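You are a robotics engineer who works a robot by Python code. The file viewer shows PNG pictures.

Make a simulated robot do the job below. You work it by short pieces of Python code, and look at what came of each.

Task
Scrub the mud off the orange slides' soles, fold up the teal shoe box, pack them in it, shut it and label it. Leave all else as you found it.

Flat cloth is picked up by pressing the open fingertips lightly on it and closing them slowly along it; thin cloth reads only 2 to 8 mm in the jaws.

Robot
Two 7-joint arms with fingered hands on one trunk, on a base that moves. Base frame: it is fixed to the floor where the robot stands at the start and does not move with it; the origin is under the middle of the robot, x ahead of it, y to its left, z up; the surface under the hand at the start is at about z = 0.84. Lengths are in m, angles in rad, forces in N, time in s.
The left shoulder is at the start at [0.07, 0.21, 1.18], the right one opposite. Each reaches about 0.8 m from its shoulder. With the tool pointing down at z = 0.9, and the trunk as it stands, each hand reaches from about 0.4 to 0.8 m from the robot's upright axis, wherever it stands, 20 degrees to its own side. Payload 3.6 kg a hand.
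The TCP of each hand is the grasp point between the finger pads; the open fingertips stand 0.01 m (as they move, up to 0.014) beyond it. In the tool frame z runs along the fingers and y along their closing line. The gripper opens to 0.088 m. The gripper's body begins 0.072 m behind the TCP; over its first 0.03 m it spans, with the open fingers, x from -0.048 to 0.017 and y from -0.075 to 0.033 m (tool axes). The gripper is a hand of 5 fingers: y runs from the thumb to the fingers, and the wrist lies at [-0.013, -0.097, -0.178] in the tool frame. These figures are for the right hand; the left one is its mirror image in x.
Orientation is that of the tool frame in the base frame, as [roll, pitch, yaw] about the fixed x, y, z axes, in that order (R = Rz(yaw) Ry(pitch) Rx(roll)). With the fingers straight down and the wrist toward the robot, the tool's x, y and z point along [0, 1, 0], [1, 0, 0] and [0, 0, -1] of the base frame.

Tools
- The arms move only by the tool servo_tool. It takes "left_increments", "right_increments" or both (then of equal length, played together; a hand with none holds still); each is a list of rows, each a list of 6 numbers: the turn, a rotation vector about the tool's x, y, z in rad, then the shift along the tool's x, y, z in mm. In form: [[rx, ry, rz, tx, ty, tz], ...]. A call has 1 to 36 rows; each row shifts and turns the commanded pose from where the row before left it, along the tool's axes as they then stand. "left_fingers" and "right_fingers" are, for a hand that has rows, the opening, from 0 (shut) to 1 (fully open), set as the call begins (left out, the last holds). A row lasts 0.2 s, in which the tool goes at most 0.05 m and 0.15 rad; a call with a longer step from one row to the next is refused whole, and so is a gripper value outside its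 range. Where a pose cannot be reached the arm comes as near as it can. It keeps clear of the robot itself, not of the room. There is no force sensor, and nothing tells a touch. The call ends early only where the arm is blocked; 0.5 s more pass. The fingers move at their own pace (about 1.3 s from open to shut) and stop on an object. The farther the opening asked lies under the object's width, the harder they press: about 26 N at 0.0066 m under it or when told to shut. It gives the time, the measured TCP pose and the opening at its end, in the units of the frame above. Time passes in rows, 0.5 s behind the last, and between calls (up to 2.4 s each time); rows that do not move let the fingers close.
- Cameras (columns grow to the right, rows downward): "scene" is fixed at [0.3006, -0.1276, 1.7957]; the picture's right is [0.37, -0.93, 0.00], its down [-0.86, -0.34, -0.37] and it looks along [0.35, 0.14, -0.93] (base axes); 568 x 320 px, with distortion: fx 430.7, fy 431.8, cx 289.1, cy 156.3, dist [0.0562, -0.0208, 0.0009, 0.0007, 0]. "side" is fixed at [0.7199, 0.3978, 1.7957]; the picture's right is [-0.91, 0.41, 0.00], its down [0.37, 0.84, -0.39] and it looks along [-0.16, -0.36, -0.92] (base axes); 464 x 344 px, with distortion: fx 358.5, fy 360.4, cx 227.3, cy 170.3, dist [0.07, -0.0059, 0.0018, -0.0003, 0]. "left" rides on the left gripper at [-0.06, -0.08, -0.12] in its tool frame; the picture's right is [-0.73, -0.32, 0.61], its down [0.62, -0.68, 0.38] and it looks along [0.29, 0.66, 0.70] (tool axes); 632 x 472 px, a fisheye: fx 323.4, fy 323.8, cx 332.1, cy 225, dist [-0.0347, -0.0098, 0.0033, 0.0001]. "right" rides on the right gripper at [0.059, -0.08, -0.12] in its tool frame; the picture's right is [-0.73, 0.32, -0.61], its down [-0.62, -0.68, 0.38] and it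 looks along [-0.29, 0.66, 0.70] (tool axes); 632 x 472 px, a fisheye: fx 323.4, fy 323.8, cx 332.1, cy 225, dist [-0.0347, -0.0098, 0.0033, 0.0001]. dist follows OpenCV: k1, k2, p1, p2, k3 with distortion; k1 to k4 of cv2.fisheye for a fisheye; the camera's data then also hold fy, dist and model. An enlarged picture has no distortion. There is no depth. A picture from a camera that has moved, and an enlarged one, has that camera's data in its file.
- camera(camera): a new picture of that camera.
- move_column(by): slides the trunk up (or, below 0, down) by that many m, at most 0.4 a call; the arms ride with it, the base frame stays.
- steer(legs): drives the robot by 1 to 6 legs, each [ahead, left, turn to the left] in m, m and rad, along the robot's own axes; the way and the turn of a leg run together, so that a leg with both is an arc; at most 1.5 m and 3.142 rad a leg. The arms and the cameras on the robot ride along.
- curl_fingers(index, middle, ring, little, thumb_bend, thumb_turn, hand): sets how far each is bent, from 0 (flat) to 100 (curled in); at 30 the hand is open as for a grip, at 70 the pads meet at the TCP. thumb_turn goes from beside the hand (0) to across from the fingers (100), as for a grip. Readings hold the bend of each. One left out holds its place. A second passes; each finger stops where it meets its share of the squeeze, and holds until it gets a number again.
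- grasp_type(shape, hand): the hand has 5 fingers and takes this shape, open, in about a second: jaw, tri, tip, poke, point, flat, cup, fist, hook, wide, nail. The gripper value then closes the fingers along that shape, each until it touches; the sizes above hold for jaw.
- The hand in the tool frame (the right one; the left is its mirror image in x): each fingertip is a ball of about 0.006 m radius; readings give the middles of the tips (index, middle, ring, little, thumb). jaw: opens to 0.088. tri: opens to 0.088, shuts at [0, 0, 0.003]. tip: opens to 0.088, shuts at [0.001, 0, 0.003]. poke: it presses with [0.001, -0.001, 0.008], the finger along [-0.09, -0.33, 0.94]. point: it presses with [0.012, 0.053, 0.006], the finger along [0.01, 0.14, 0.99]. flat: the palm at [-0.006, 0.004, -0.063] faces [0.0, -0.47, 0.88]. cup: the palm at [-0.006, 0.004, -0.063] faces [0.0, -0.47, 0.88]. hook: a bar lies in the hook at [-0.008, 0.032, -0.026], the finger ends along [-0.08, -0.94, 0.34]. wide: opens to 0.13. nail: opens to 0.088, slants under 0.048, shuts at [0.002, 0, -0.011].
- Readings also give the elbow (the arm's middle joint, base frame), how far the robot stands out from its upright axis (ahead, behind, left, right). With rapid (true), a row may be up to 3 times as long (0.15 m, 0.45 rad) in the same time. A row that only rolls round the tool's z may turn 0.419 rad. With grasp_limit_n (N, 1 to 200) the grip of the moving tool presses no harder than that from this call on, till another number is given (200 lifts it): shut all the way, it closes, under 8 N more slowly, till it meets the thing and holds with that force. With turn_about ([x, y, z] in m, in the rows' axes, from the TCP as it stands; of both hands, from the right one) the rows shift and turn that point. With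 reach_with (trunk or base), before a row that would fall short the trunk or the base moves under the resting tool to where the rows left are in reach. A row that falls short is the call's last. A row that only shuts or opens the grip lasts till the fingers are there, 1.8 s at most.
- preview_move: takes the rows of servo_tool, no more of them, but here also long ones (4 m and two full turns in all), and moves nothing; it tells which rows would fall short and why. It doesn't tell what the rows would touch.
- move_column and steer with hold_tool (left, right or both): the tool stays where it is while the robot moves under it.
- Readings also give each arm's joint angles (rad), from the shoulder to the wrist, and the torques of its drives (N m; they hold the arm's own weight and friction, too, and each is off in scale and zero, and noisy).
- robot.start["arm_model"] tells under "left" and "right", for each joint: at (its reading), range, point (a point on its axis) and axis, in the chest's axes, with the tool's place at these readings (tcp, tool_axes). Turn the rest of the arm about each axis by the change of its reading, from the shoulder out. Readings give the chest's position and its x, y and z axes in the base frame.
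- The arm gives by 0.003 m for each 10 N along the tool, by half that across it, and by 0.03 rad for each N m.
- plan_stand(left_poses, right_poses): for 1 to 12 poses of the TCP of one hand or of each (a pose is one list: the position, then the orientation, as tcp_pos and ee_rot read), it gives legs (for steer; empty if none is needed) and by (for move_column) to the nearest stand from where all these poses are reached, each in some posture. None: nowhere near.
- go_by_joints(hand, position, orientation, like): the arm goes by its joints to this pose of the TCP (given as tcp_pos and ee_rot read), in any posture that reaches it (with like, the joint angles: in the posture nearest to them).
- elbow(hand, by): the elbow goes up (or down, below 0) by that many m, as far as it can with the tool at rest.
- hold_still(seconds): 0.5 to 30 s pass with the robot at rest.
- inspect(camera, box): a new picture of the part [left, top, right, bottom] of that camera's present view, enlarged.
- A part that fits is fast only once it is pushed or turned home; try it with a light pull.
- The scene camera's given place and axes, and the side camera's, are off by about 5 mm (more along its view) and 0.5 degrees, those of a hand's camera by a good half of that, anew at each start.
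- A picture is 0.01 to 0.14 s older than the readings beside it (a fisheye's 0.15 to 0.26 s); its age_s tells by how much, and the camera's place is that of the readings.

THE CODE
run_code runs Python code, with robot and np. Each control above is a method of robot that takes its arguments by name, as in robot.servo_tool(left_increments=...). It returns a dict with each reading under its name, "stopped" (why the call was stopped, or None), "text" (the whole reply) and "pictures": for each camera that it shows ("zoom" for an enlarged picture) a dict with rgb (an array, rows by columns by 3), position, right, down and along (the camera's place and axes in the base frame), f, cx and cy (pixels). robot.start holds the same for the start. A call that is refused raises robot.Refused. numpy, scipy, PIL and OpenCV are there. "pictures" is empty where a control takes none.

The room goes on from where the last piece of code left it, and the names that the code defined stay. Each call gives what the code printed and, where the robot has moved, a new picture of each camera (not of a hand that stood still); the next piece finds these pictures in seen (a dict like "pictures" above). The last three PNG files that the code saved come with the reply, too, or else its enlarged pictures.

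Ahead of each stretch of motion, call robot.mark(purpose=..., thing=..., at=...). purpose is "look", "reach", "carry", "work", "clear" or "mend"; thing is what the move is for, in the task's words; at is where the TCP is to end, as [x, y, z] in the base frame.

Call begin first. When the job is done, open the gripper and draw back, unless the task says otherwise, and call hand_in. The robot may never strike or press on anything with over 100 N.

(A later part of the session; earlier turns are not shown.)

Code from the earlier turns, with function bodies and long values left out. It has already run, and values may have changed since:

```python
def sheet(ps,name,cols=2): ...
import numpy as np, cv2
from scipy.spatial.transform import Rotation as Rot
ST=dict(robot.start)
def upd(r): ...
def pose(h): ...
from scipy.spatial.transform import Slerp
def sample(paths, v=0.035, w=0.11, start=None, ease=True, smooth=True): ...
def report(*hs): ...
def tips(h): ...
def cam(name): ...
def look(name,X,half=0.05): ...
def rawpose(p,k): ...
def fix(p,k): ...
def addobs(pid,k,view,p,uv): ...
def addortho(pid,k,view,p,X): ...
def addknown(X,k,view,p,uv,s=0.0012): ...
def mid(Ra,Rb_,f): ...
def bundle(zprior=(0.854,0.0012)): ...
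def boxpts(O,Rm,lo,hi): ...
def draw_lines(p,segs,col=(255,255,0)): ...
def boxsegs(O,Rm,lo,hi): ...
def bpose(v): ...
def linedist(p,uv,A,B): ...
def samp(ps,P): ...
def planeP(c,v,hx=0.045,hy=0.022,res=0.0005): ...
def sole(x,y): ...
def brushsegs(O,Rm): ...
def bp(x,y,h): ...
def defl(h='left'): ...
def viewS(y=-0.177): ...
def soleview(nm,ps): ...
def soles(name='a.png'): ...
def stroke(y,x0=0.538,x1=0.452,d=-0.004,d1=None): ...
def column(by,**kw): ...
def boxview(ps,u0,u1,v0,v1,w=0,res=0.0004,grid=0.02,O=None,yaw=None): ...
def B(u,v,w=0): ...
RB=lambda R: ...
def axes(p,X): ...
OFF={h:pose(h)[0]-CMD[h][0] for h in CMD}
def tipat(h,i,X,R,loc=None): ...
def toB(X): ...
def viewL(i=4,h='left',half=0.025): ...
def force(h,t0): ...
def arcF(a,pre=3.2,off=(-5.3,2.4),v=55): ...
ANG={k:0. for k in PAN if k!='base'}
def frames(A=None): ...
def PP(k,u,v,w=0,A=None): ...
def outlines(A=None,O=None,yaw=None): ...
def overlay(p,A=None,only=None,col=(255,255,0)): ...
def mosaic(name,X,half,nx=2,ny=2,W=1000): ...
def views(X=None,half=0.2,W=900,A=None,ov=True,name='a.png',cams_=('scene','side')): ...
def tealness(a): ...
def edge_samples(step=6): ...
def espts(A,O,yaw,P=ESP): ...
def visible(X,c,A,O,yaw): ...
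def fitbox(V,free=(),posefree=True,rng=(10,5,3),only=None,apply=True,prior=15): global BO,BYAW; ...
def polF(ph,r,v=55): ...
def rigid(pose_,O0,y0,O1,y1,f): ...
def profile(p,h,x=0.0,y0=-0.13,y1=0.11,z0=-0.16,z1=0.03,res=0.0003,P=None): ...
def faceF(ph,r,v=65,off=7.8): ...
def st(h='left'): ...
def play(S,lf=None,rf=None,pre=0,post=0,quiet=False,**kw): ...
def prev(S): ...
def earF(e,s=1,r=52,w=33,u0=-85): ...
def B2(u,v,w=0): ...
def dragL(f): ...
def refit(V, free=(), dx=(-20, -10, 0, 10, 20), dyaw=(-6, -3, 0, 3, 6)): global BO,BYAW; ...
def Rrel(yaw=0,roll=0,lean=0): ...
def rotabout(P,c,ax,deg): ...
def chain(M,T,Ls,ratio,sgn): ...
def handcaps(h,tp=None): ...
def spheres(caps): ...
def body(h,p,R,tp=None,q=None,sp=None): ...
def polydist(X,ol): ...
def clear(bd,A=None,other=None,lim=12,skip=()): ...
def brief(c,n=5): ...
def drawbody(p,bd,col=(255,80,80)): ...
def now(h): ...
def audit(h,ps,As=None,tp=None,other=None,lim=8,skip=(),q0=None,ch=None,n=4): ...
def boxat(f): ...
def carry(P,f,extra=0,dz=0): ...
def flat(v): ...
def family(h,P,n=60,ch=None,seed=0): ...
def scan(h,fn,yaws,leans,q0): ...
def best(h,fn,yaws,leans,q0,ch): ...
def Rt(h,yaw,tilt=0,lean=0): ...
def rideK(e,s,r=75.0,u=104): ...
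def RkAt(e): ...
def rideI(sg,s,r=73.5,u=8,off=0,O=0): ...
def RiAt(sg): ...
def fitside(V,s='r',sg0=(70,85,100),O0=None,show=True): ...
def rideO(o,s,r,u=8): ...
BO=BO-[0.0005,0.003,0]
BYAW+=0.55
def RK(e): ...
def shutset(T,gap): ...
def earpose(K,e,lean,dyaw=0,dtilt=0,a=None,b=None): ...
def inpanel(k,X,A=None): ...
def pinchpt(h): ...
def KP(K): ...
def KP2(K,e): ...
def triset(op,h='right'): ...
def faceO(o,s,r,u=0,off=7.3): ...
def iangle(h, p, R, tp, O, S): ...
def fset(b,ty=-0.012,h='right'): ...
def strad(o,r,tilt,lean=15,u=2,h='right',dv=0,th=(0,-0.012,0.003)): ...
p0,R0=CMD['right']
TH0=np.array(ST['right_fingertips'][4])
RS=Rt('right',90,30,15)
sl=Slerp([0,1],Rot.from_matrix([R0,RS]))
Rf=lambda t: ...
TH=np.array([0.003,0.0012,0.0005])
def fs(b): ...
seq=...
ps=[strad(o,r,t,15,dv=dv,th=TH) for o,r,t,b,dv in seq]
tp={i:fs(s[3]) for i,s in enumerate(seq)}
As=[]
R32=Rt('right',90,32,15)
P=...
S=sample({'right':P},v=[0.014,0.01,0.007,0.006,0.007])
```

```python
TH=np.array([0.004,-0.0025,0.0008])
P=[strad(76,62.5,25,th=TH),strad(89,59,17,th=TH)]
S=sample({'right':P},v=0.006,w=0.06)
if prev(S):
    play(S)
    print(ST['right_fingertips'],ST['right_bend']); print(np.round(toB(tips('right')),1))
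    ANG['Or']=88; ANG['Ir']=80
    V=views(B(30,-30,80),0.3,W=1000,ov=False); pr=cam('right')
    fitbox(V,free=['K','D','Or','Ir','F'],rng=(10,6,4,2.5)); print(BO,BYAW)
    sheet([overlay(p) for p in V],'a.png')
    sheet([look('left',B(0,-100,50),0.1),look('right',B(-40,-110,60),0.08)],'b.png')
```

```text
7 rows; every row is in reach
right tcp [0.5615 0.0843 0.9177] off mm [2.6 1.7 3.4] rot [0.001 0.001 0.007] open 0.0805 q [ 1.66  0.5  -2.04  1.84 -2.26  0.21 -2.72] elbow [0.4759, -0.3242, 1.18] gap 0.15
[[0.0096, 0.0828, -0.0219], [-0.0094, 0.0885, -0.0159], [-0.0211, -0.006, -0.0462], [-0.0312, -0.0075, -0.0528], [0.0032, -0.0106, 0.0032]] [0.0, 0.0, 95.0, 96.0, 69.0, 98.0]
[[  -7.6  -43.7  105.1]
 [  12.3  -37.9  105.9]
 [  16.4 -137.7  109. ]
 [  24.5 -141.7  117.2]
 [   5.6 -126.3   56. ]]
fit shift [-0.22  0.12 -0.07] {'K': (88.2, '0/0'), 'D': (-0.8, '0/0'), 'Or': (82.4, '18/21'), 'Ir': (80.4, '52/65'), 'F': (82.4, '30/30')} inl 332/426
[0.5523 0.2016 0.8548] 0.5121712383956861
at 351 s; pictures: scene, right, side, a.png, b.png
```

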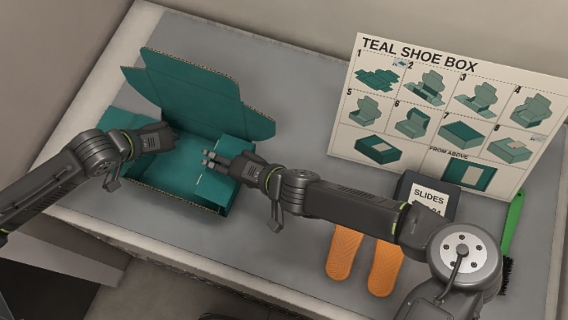

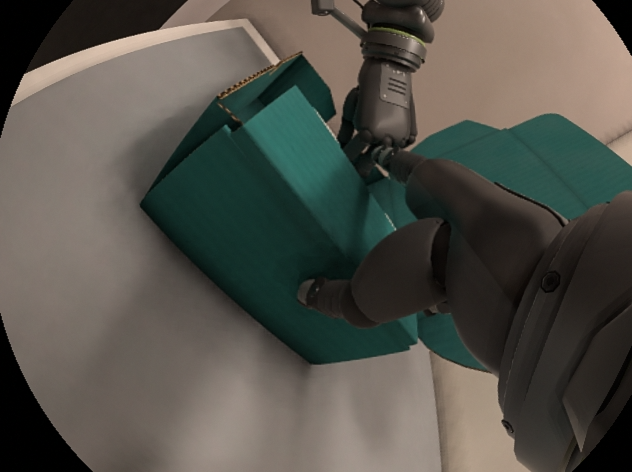

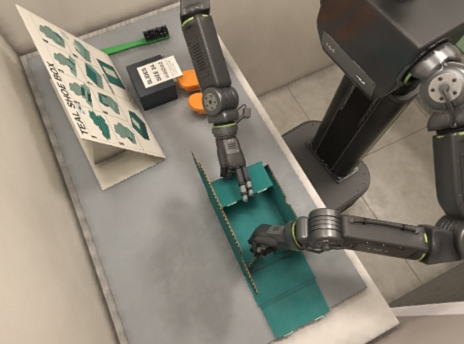

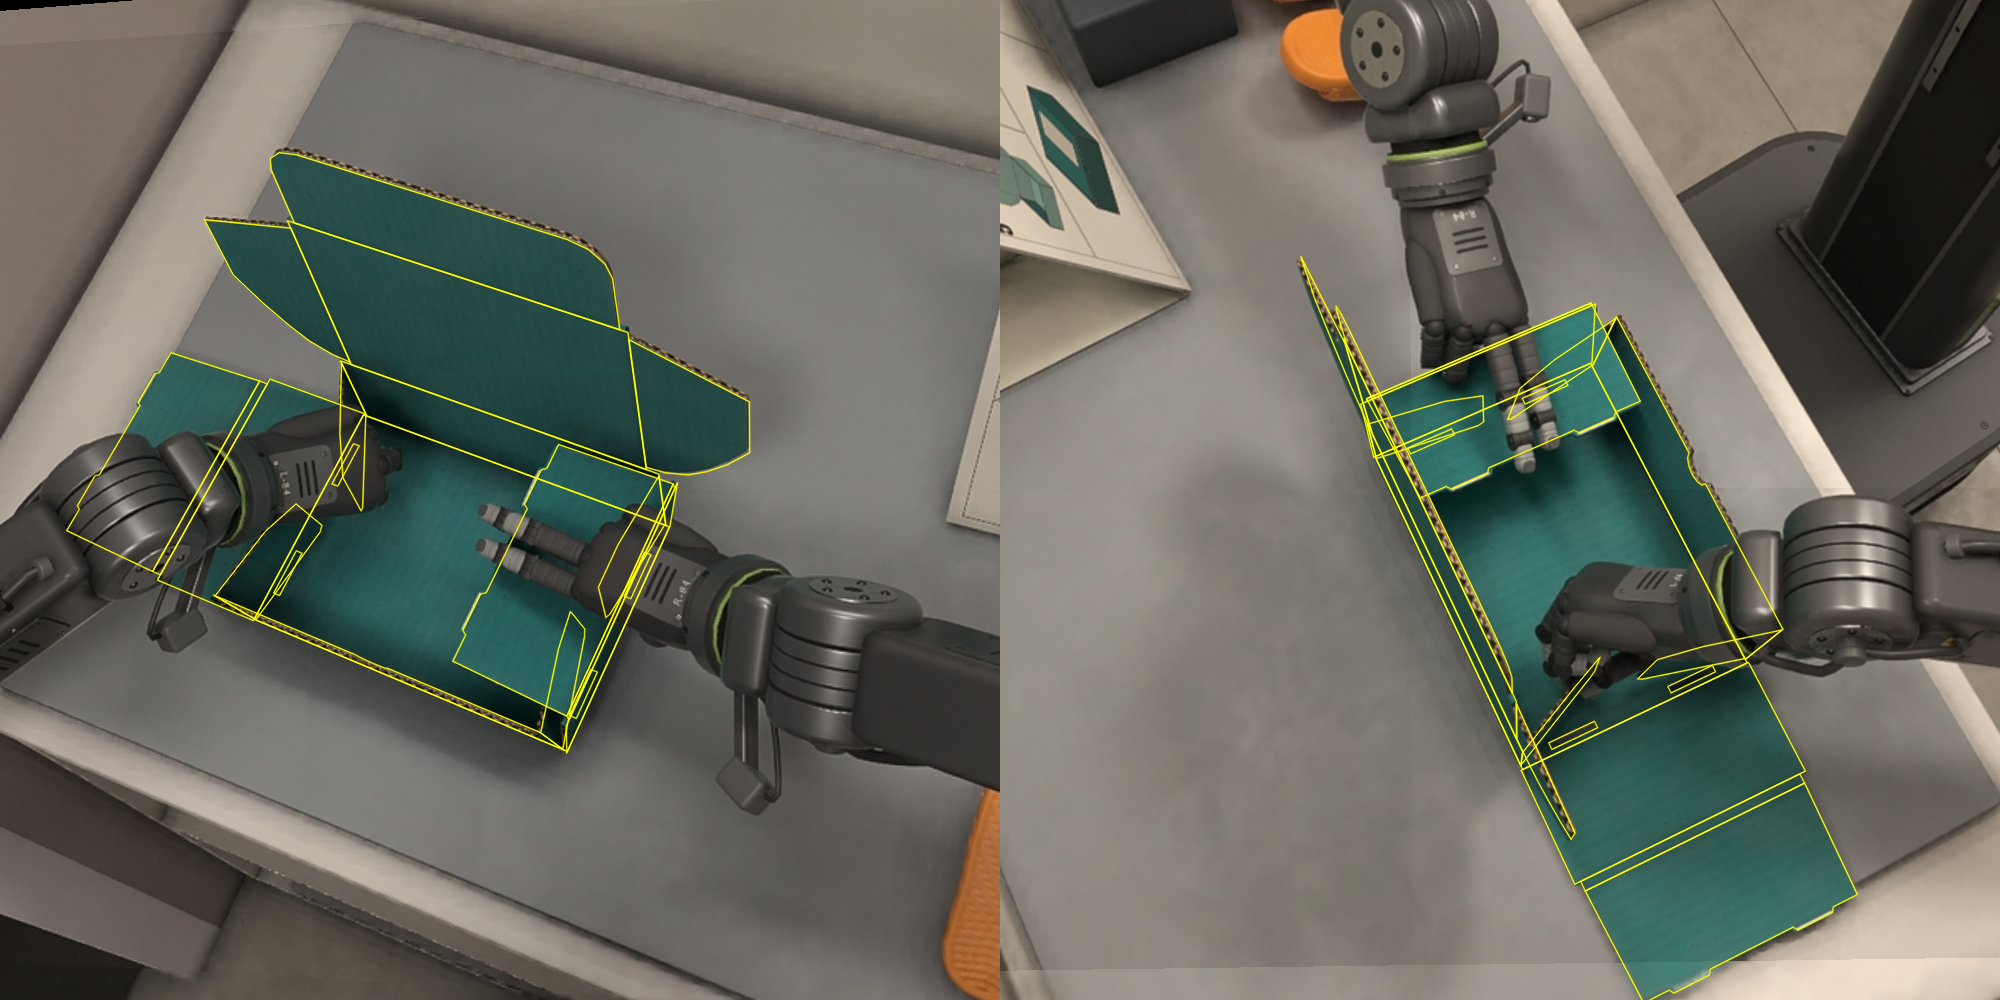

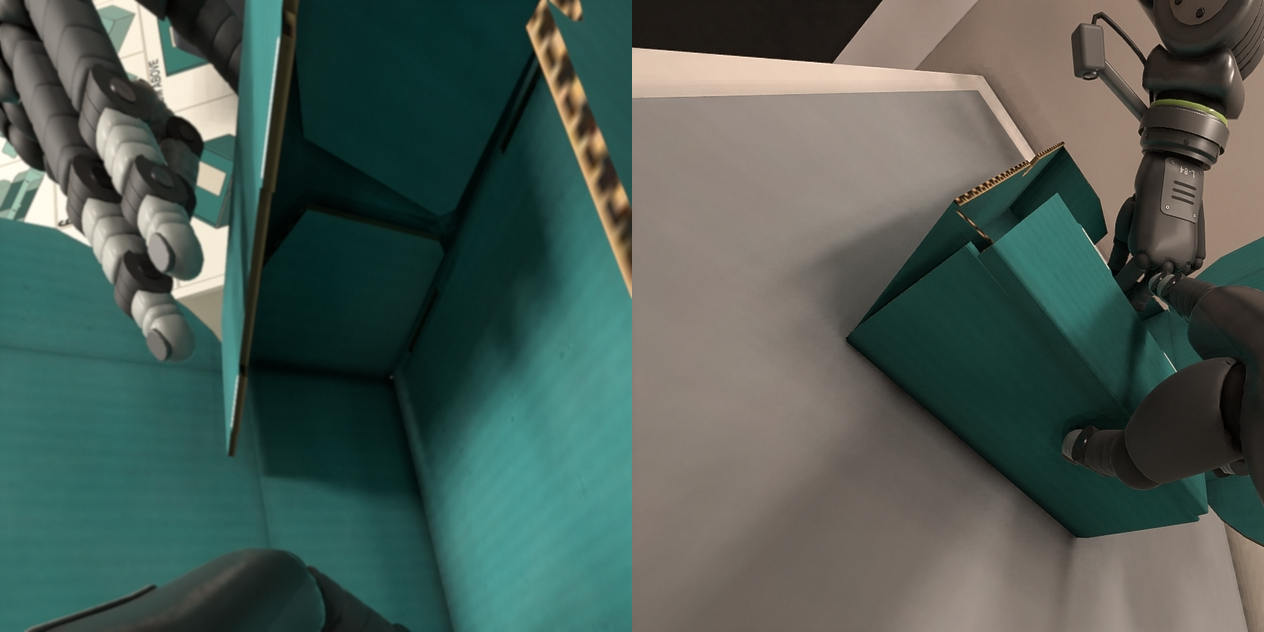

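```python
upd(robot.curl_fingers(index=30,middle=30,hand='right'))
print(ST['right_fingertips'],ST['right_bend']); print(np.round(toB(tips('right')),1))
TH=np.array([0.003,-0.008,0.003])
S=sample({'right':[strad(89.5,57,6,th=TH)]},v=0.006,w=0.06)
if prev(S):
    play(S)
    print(ST['right_fingertips'],ST['right_bend']); print(np.round(toB(tips('right')),1))
    ANG['Or']=87; ANG['Sr']=22; ANG['Ir']=iangle('right',pose('right')[0]-OFF['right'],pose('right')[1],np.array(ST['right_fingertips']),87,22)[0]
    V=views(B(30,-30,80),0.3,W=1000,ov=False); pr=cam('right')
    fitbox(V,free=['K','D','Or','Ir','F'],rng=(10,6,4,2.5)); print(BO,BYAW)
    sheet([overlay(p) for p in V],'a.png')
    sheet([look('left',B(0,-100,50),0.1),look('right',B(-60,-110,70),0.05)],'b.png')
```

```text
[[0.0047, 0.0561, -0.0004], [-0.0102, 0.0578, 0.0042], [-0.0211, -0.006, -0.0462], [-0.0312, -0.0075, -0.0528], [0.0036, -0.0117, 0.0022]] [25.0, 25.0, 95.0, 96.0, 68.0, 98.0]
[[   3.   -63.2   79.2]
 [  18.5  -61.3   79.1]
 [  16.7 -137.5  109.5]
 [  24.8 -141.5  117.6]
 [   5.2 -127.3   57. ]]
5 rows; every row is in reach
right tcp [0.5588 0.0886 0.9157] off mm [ 1.9 -0.4  1.3] rot [0.002 0.    0.005] open 0.0477 q [ 1.87  0.31 -2.22  1.8  -2.02  0.25 -2.75] elbow [0.4775, -0.2674, 1.2386] gap 0.17
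[[0.0039, 0.0523, 0.0012], [-0.0092, 0.0502, 0.0027], [-0.0211, -0.006, -0.0462], [-0.0312, -0.0075, -0.0528], [0.0036, -0.0117, 0.0022]] [29.0, 30.0, 95.0, 96.0, 69.0, 99.0]
[[   1.8  -60.9   64.3]
 [  14.8  -63.1   66. ]
 [  14.  -124.4  110.1]
 [  22.  -126.8  118.8]
 [   2.6 -124.4   56.6]]
fit shift [ 0.01 -0.16  0.03] {'K': (88.1, '0/0'), 'D': (-0.8, '0/0'), 'Or': (87.9, '23/23'), 'Ir': (94.6, '53/70'), 'F': (86.6, '28/31')} inl 334/433
[0.5523 0.2015 0.8548] 0.5453909876430445
at 354 s; pictures: scene, right, side, a.png, b.png
```

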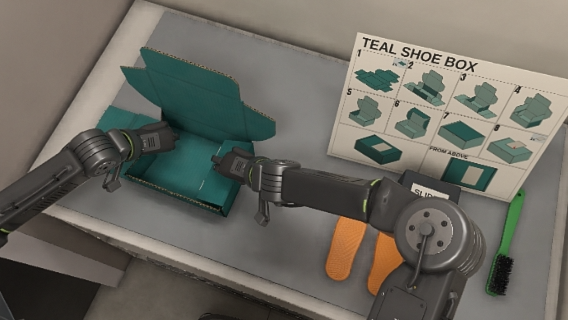

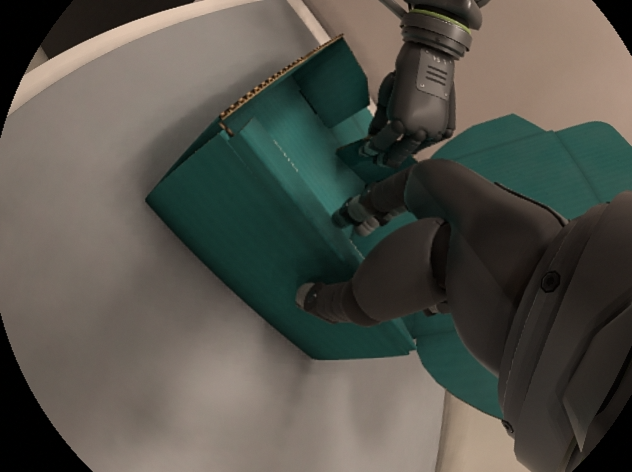

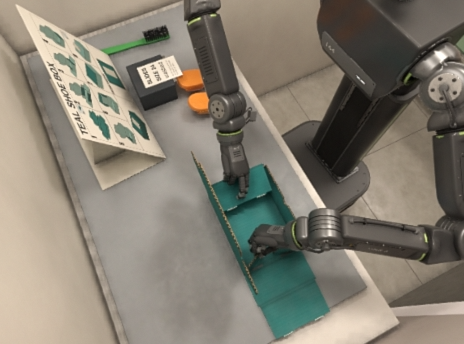

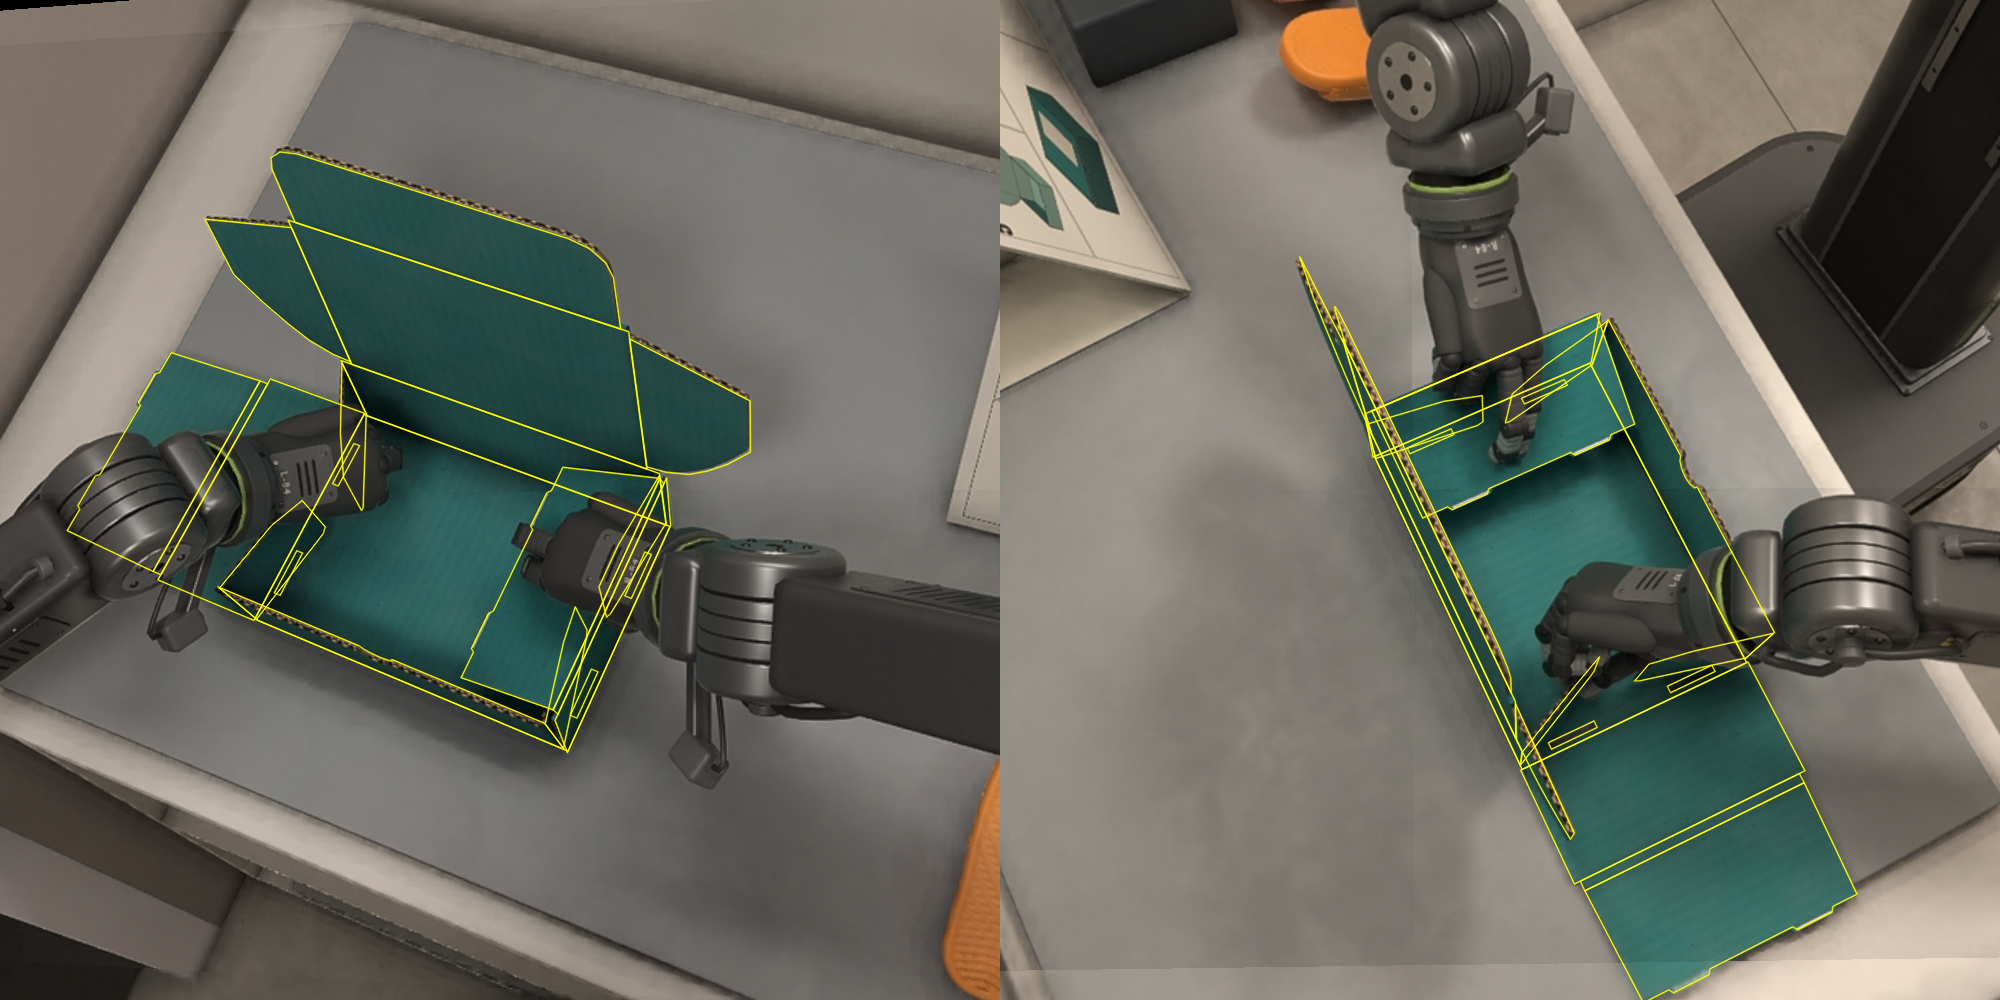

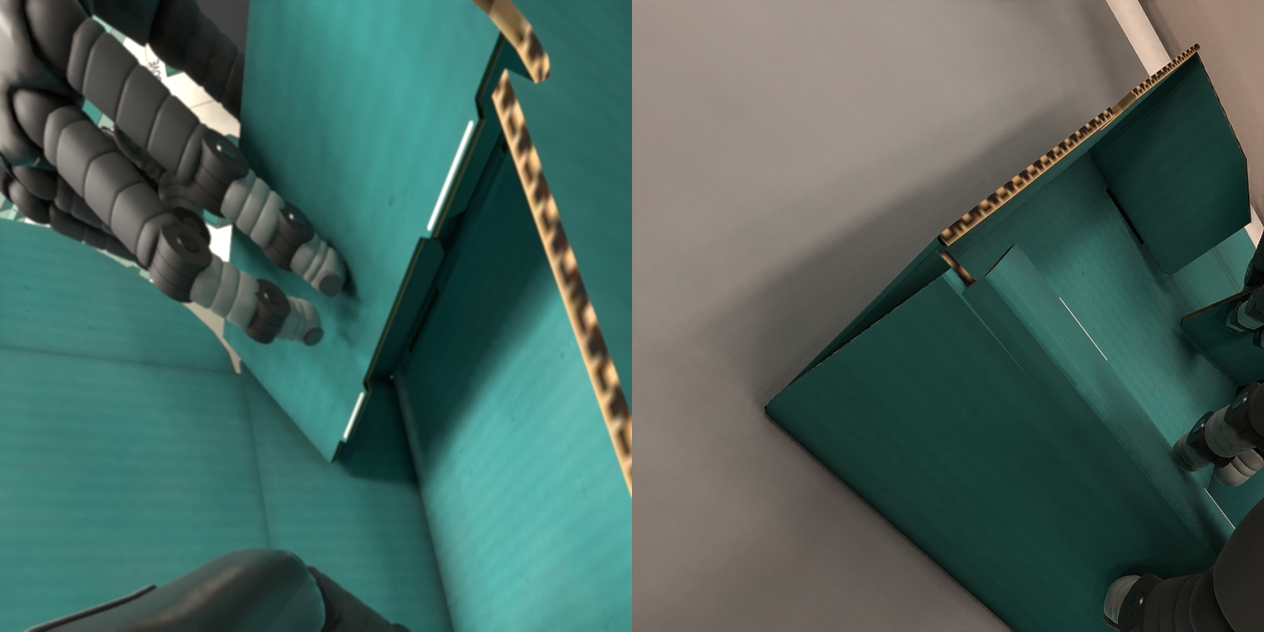

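```python
TH=np.array([0.003,-0.0105,0.0025])
S=sample({'right':[strad(90,52,0,th=TH)]},v=0.006,w=0.06)
def stat(O,Sg,free=('K','Or','Ir','F'),h='right'):
    print(ST[h+'_fingertips'],ST[h+'_bend']); print(np.round(toB(tips(h)),1))
    sd='r' if h=='right' else 'l'
    ANG['O'+sd]=O; ANG['S'+sd]=Sg; ANG['I'+sd]=iangle(h,pose(h)[0]-OFF[h],pose(h)[1],np.array(ST[h+'_fingertips']),O,Sg)[0]; print('I from tips',ANG['I'+sd])
    V=views(B(30,-30,80),0.3,W=1000,ov=False)
    fitbox(V,free=list(free),rng=(8,5,2.5)); print(BO,BYAW)
    sheet([overlay(p) for p in V],'a.png'); return V
if prev(S):
    play(S)
    upd(robot.curl_fingers(index=50,middle=50,hand='right')); upd(robot.hold_still(seconds=0.5))
    V=stat(89,35)
    sheet([look('left',B(0,-100,40),0.1),look('right',B(-60,-110,70),0.05)],'b.png')
```

```text
2 rows; every row is in reach
right tcp [0.5603 0.0936 0.9111] off mm [3.2 1.4 2.9] rot [0.003 0.001 0.005] open 0.0421 q [ 1.96  0.18 -2.32  1.76 -1.81  0.23 -2.83] elbow [0.472, -0.229, 1.2651] gap 0.18
[[0.0052, 0.0287, 0.0039], [-0.0084, 0.0197, 0.0016], [-0.0211, -0.006, -0.0462], [-0.0312, -0.0075, -0.0528], [0.0037, -0.0121, 0.0038]] [48.0, 58.0, 95.0, 96.0, 68.0, 99.0]
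[[   0.9  -78.9   51.9]
 [  13.5  -87.9   57.6]
 [  13.5 -113.8  107. ]
 [  21.6 -115.3  116. ]
 [   2.5 -119.7   52.2]]
I from tips 109.90763530916905
fit shift [-0.35  0.51 -0.07] {'K': (88.7, '0/0'), 'Or': (89.5, '22/22'), 'Ir': (111.3, '51/62'), 'F': (86.2, '29/30')} inl 346/435
[0.552  0.202  0.8548] 0.47562495095986057
at 356 s; pictures: scene, right, side, a.png, b.png
```

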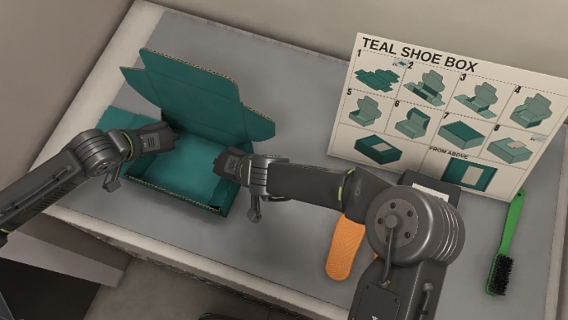

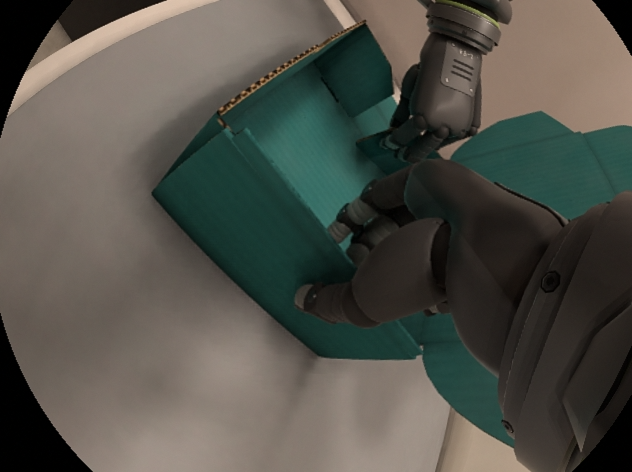

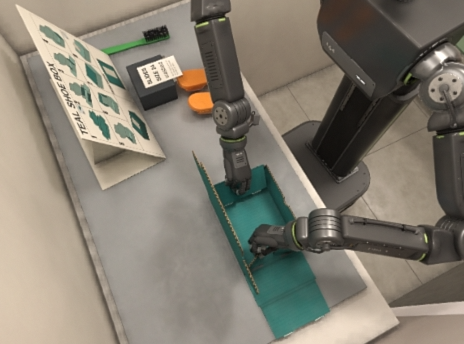

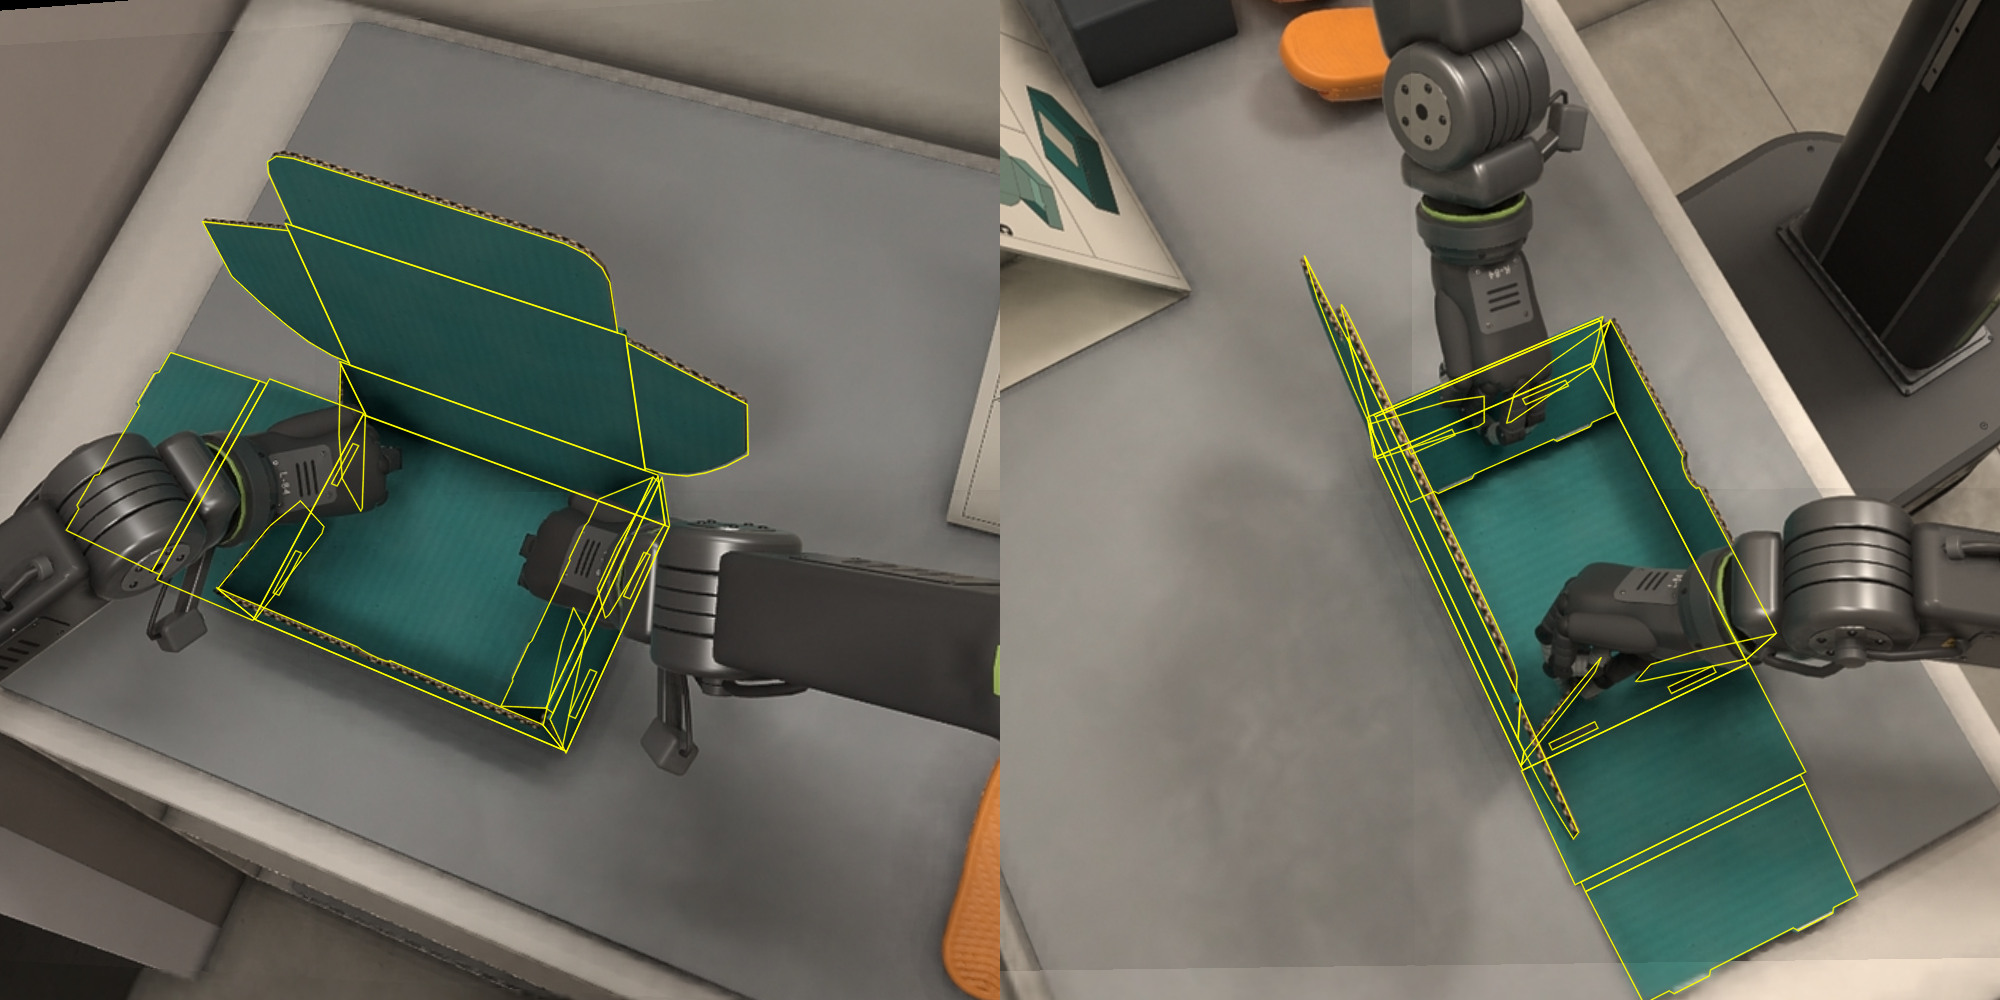

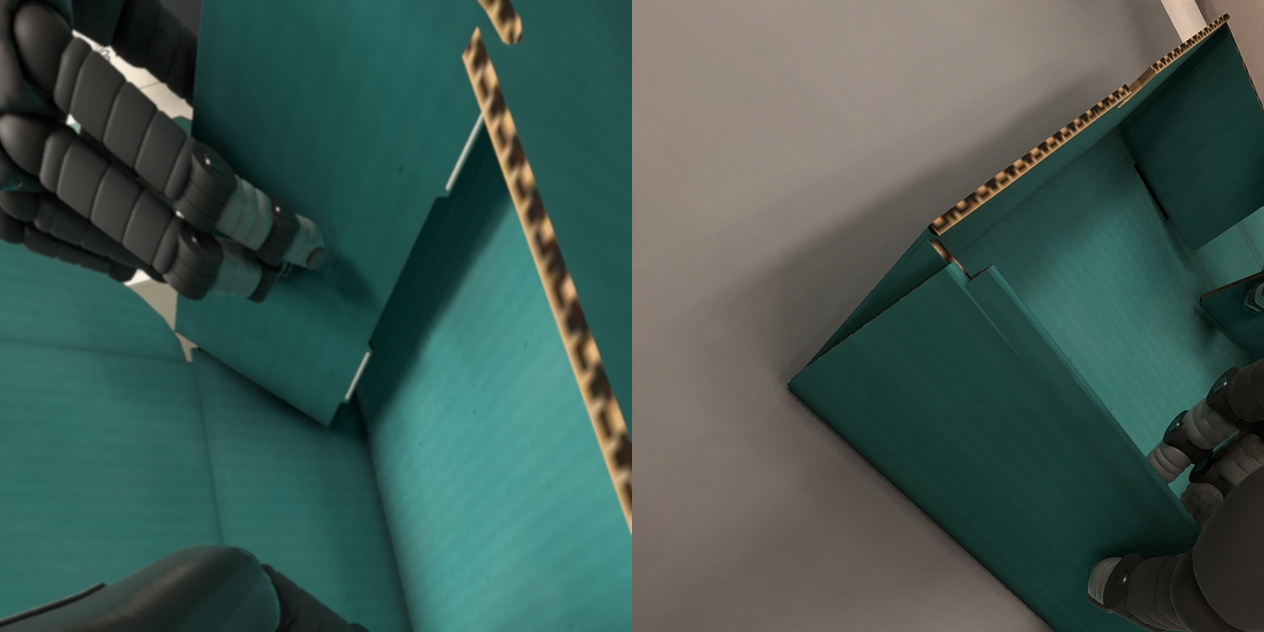

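```python
upd(robot.curl_fingers(index=72,middle=74,hand='right')); upd(robot.hold_still(seconds=0.5))
V=stat(90,55); report()
sheet([look('left',B(0,-105,15),0.07),look('right',B(-70,-110,70),0.035)],'b.png')
```

```text
[[0.0073, 0.0161, 0.0046], [-0.0091, 0.0136, 0.0058], [-0.0211, -0.006, -0.0462], [-0.0312, -0.0075, -0.0528], [0.004, -0.0139, 0.0041]] [59.0, 61.0, 95.0, 96.0, 68.0, 99.0]
[[  -0.   -89.5   50.6]
 [  16.2  -91.9   53.6]
 [  14.4 -111.8  106.9]
 [  22.5 -113.3  115.8]
 [   3.2 -119.4   51.7]]
I from tips 105.22900963711973
fit shift [-0.03 -1.38  0.23] {'K': (88.2, '0/0'), 'Or': (89.7, '22/22'), 'Ir': (98.0, '45/62'), 'F': (86.4, '30/32')} inl 330/432
[0.5519 0.2006 0.8548] 0.7100115439307809
left tcp [0.5787 0.2837 0.8968] off mm [ 0.7 -1.6  1.3] rot [ 0.001 -0.006  0.002] open 0.0002 q [ 0.63  1.04 -0.76  1.95  0.99 -0.89 -0.67] elbow [0.191, 0.4396, 1.0404] gap 0.03
right tcp [0.5588 0.0965 0.9116] off mm [1.7 4.3 3.4] rot [ 0.005 -0.     0.006] open 0.015 q [ 1.96  0.18 -2.32  1.76 -1.81  0.22 -2.83] elbow [0.472, -0.229, 1.2651] gap 0.18
at 358 s; pictures: scene, right, side, a.png, b.png
```

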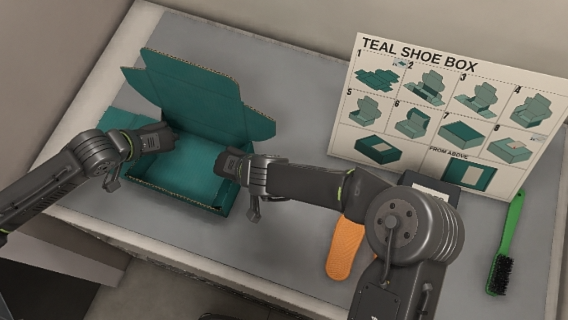

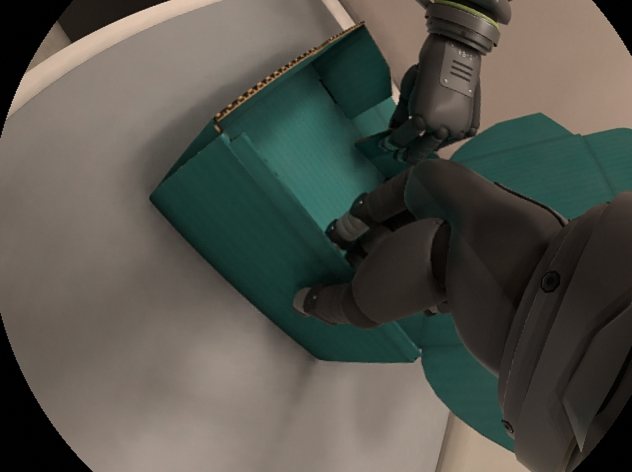

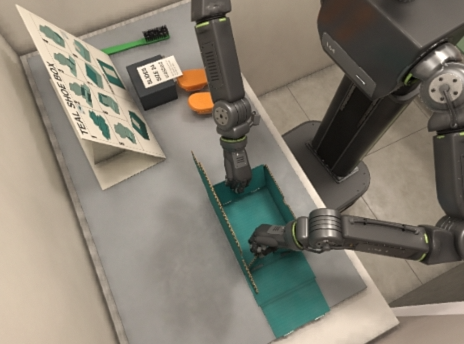

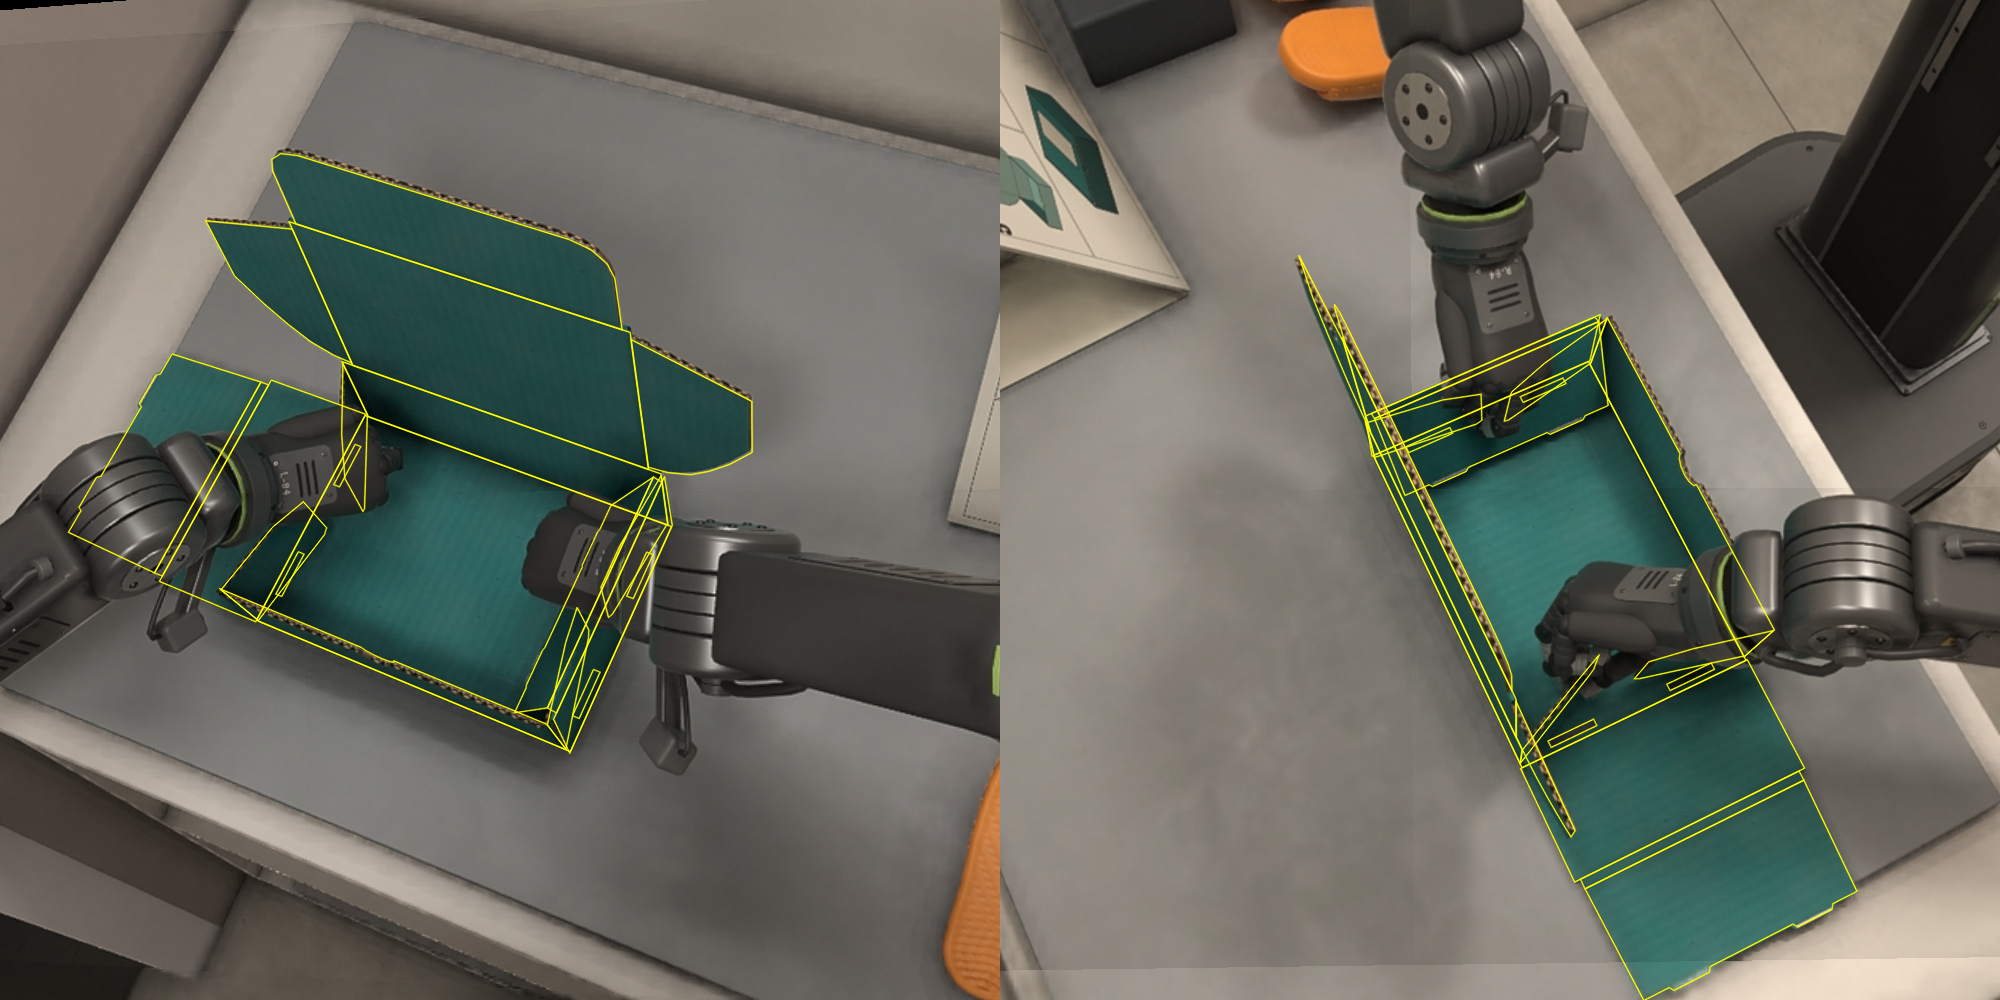

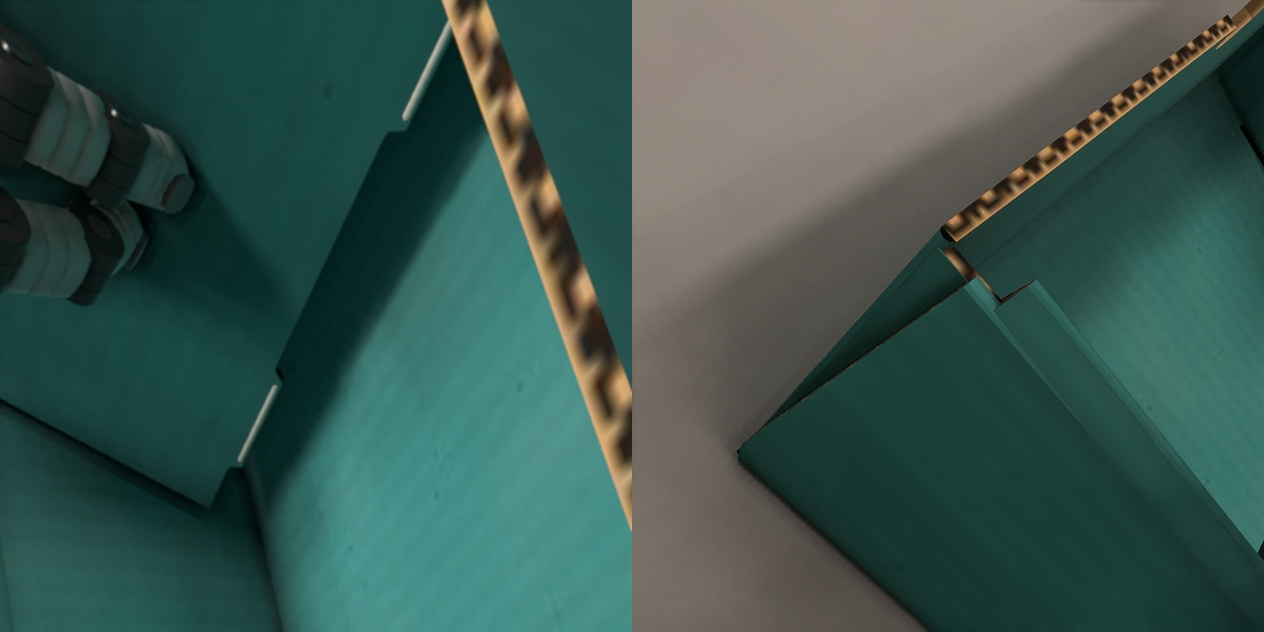

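```python
pl=look('left',B(0,-85,15),0.075); pr=look('right',B(-72,-110,72),0.025)
ps_=look('side',B(-30,-95,40),0.07); pc=look('scene',B(-55,-95,45),0.06)
for Sg,I in ((55,98),(35,118)):
    A={'Sr':Sg,'Ir':I}
    sheet([overlay(p,A,only=('Or','Sr','Ir','fer','F')) for p in (pl,pr)],'a.png' if Sg==55 else 'b.png')
sheet([ps_,pc],'c.png')
```

```text
at 358 s; pictures: a.png, b.png, c.png
```

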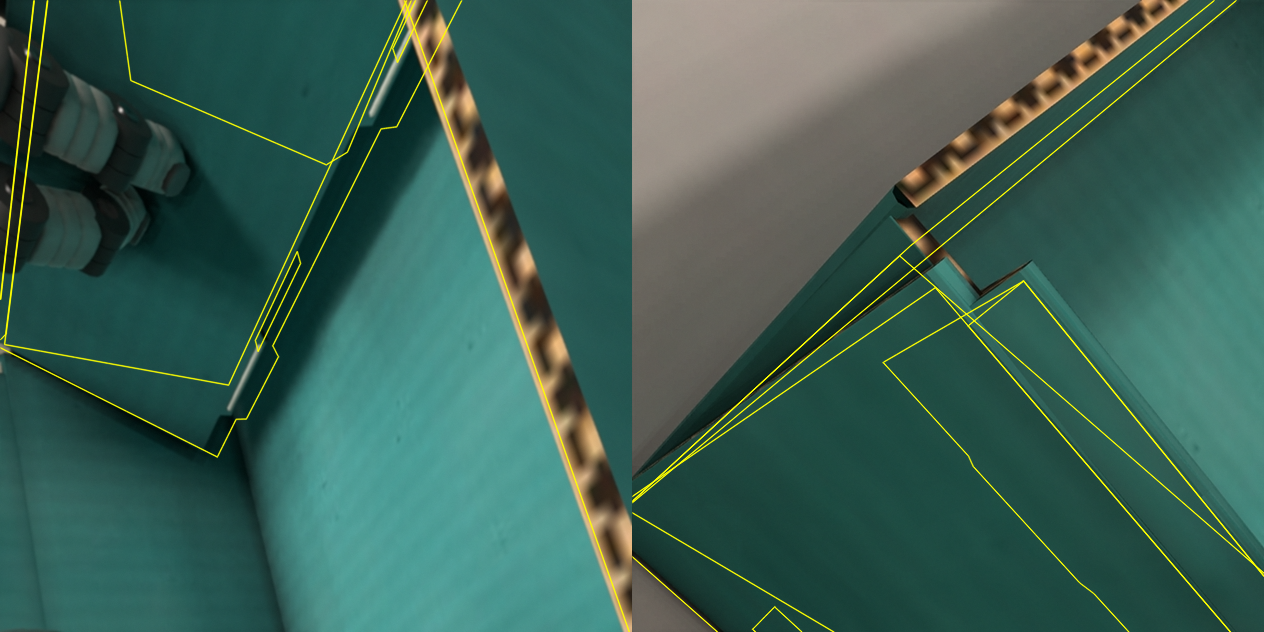

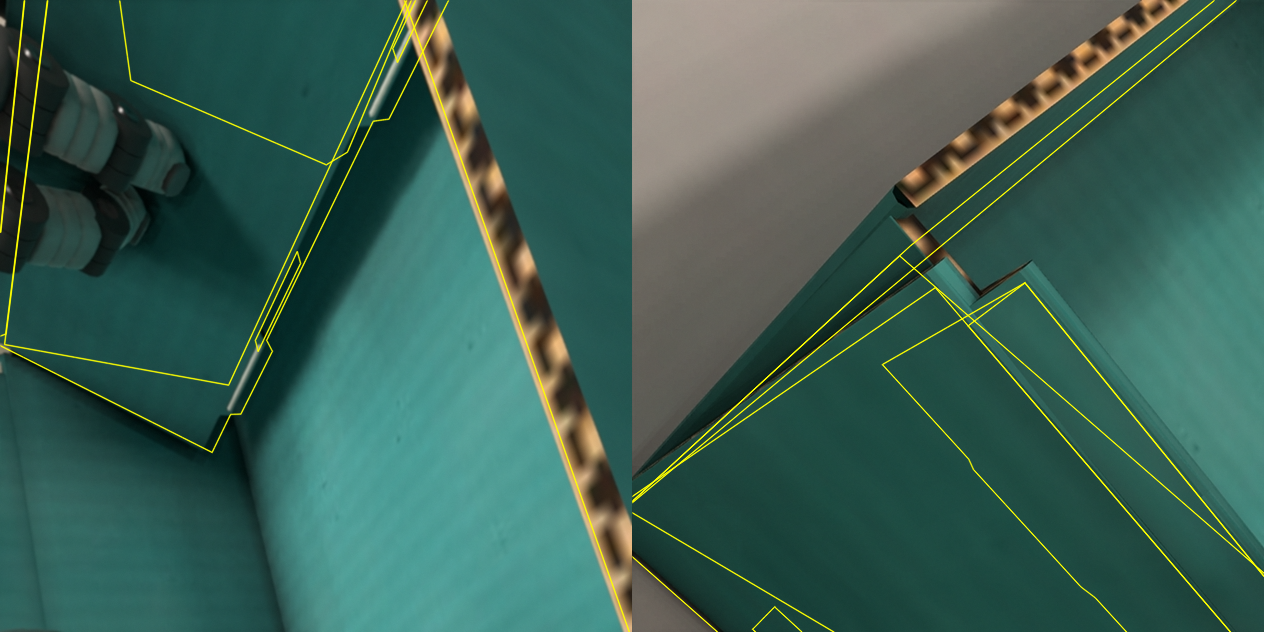

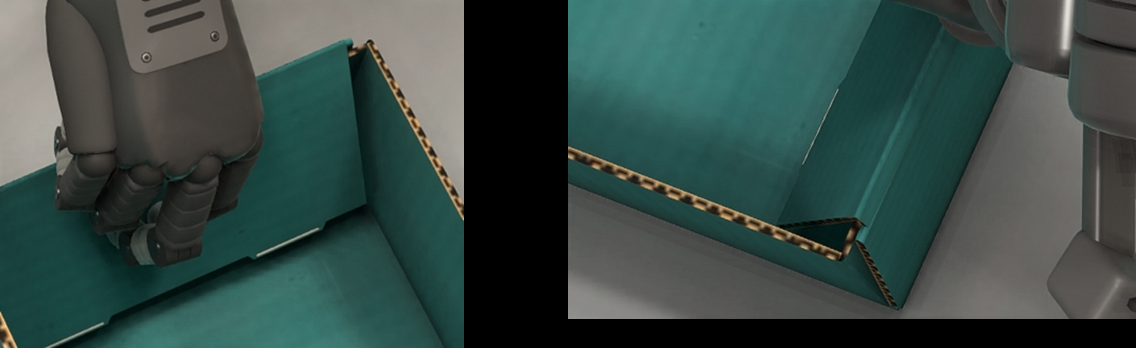

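```python
ANG['Sr']=32; ANG['Ir']=122
pl=look('left',B(20,-100,80),0.05); pr=look('right',B(15,-105,80),0.035)
sheet([pl,pr],'a.png'); sheet([drawbody(overlay(pl,only=('Sr',)),now('right')),overlay(pr,only=('Sr',))],'b.png')
print(brief(clear(now('right'),None,now('left'),lim=25),10)); print(ST['right_joint torques'])
```

```text
thumb3/Or:-4.3 middle3/Ir:-3.4 index3/Ir:-2.5 thumb2/Or:1.9 ring2/Ir:3.3 thumb2/Sr:3.4 ring3/Ir:3.8 ring2/Sr:4.2 index3/fer:4.3 ring3/Sr:4.7
[12.94, 1.07, 1.86, -1.8, 0.03, 0.61, 0.02]
at 358 s; pictures: a.png, b.png
```

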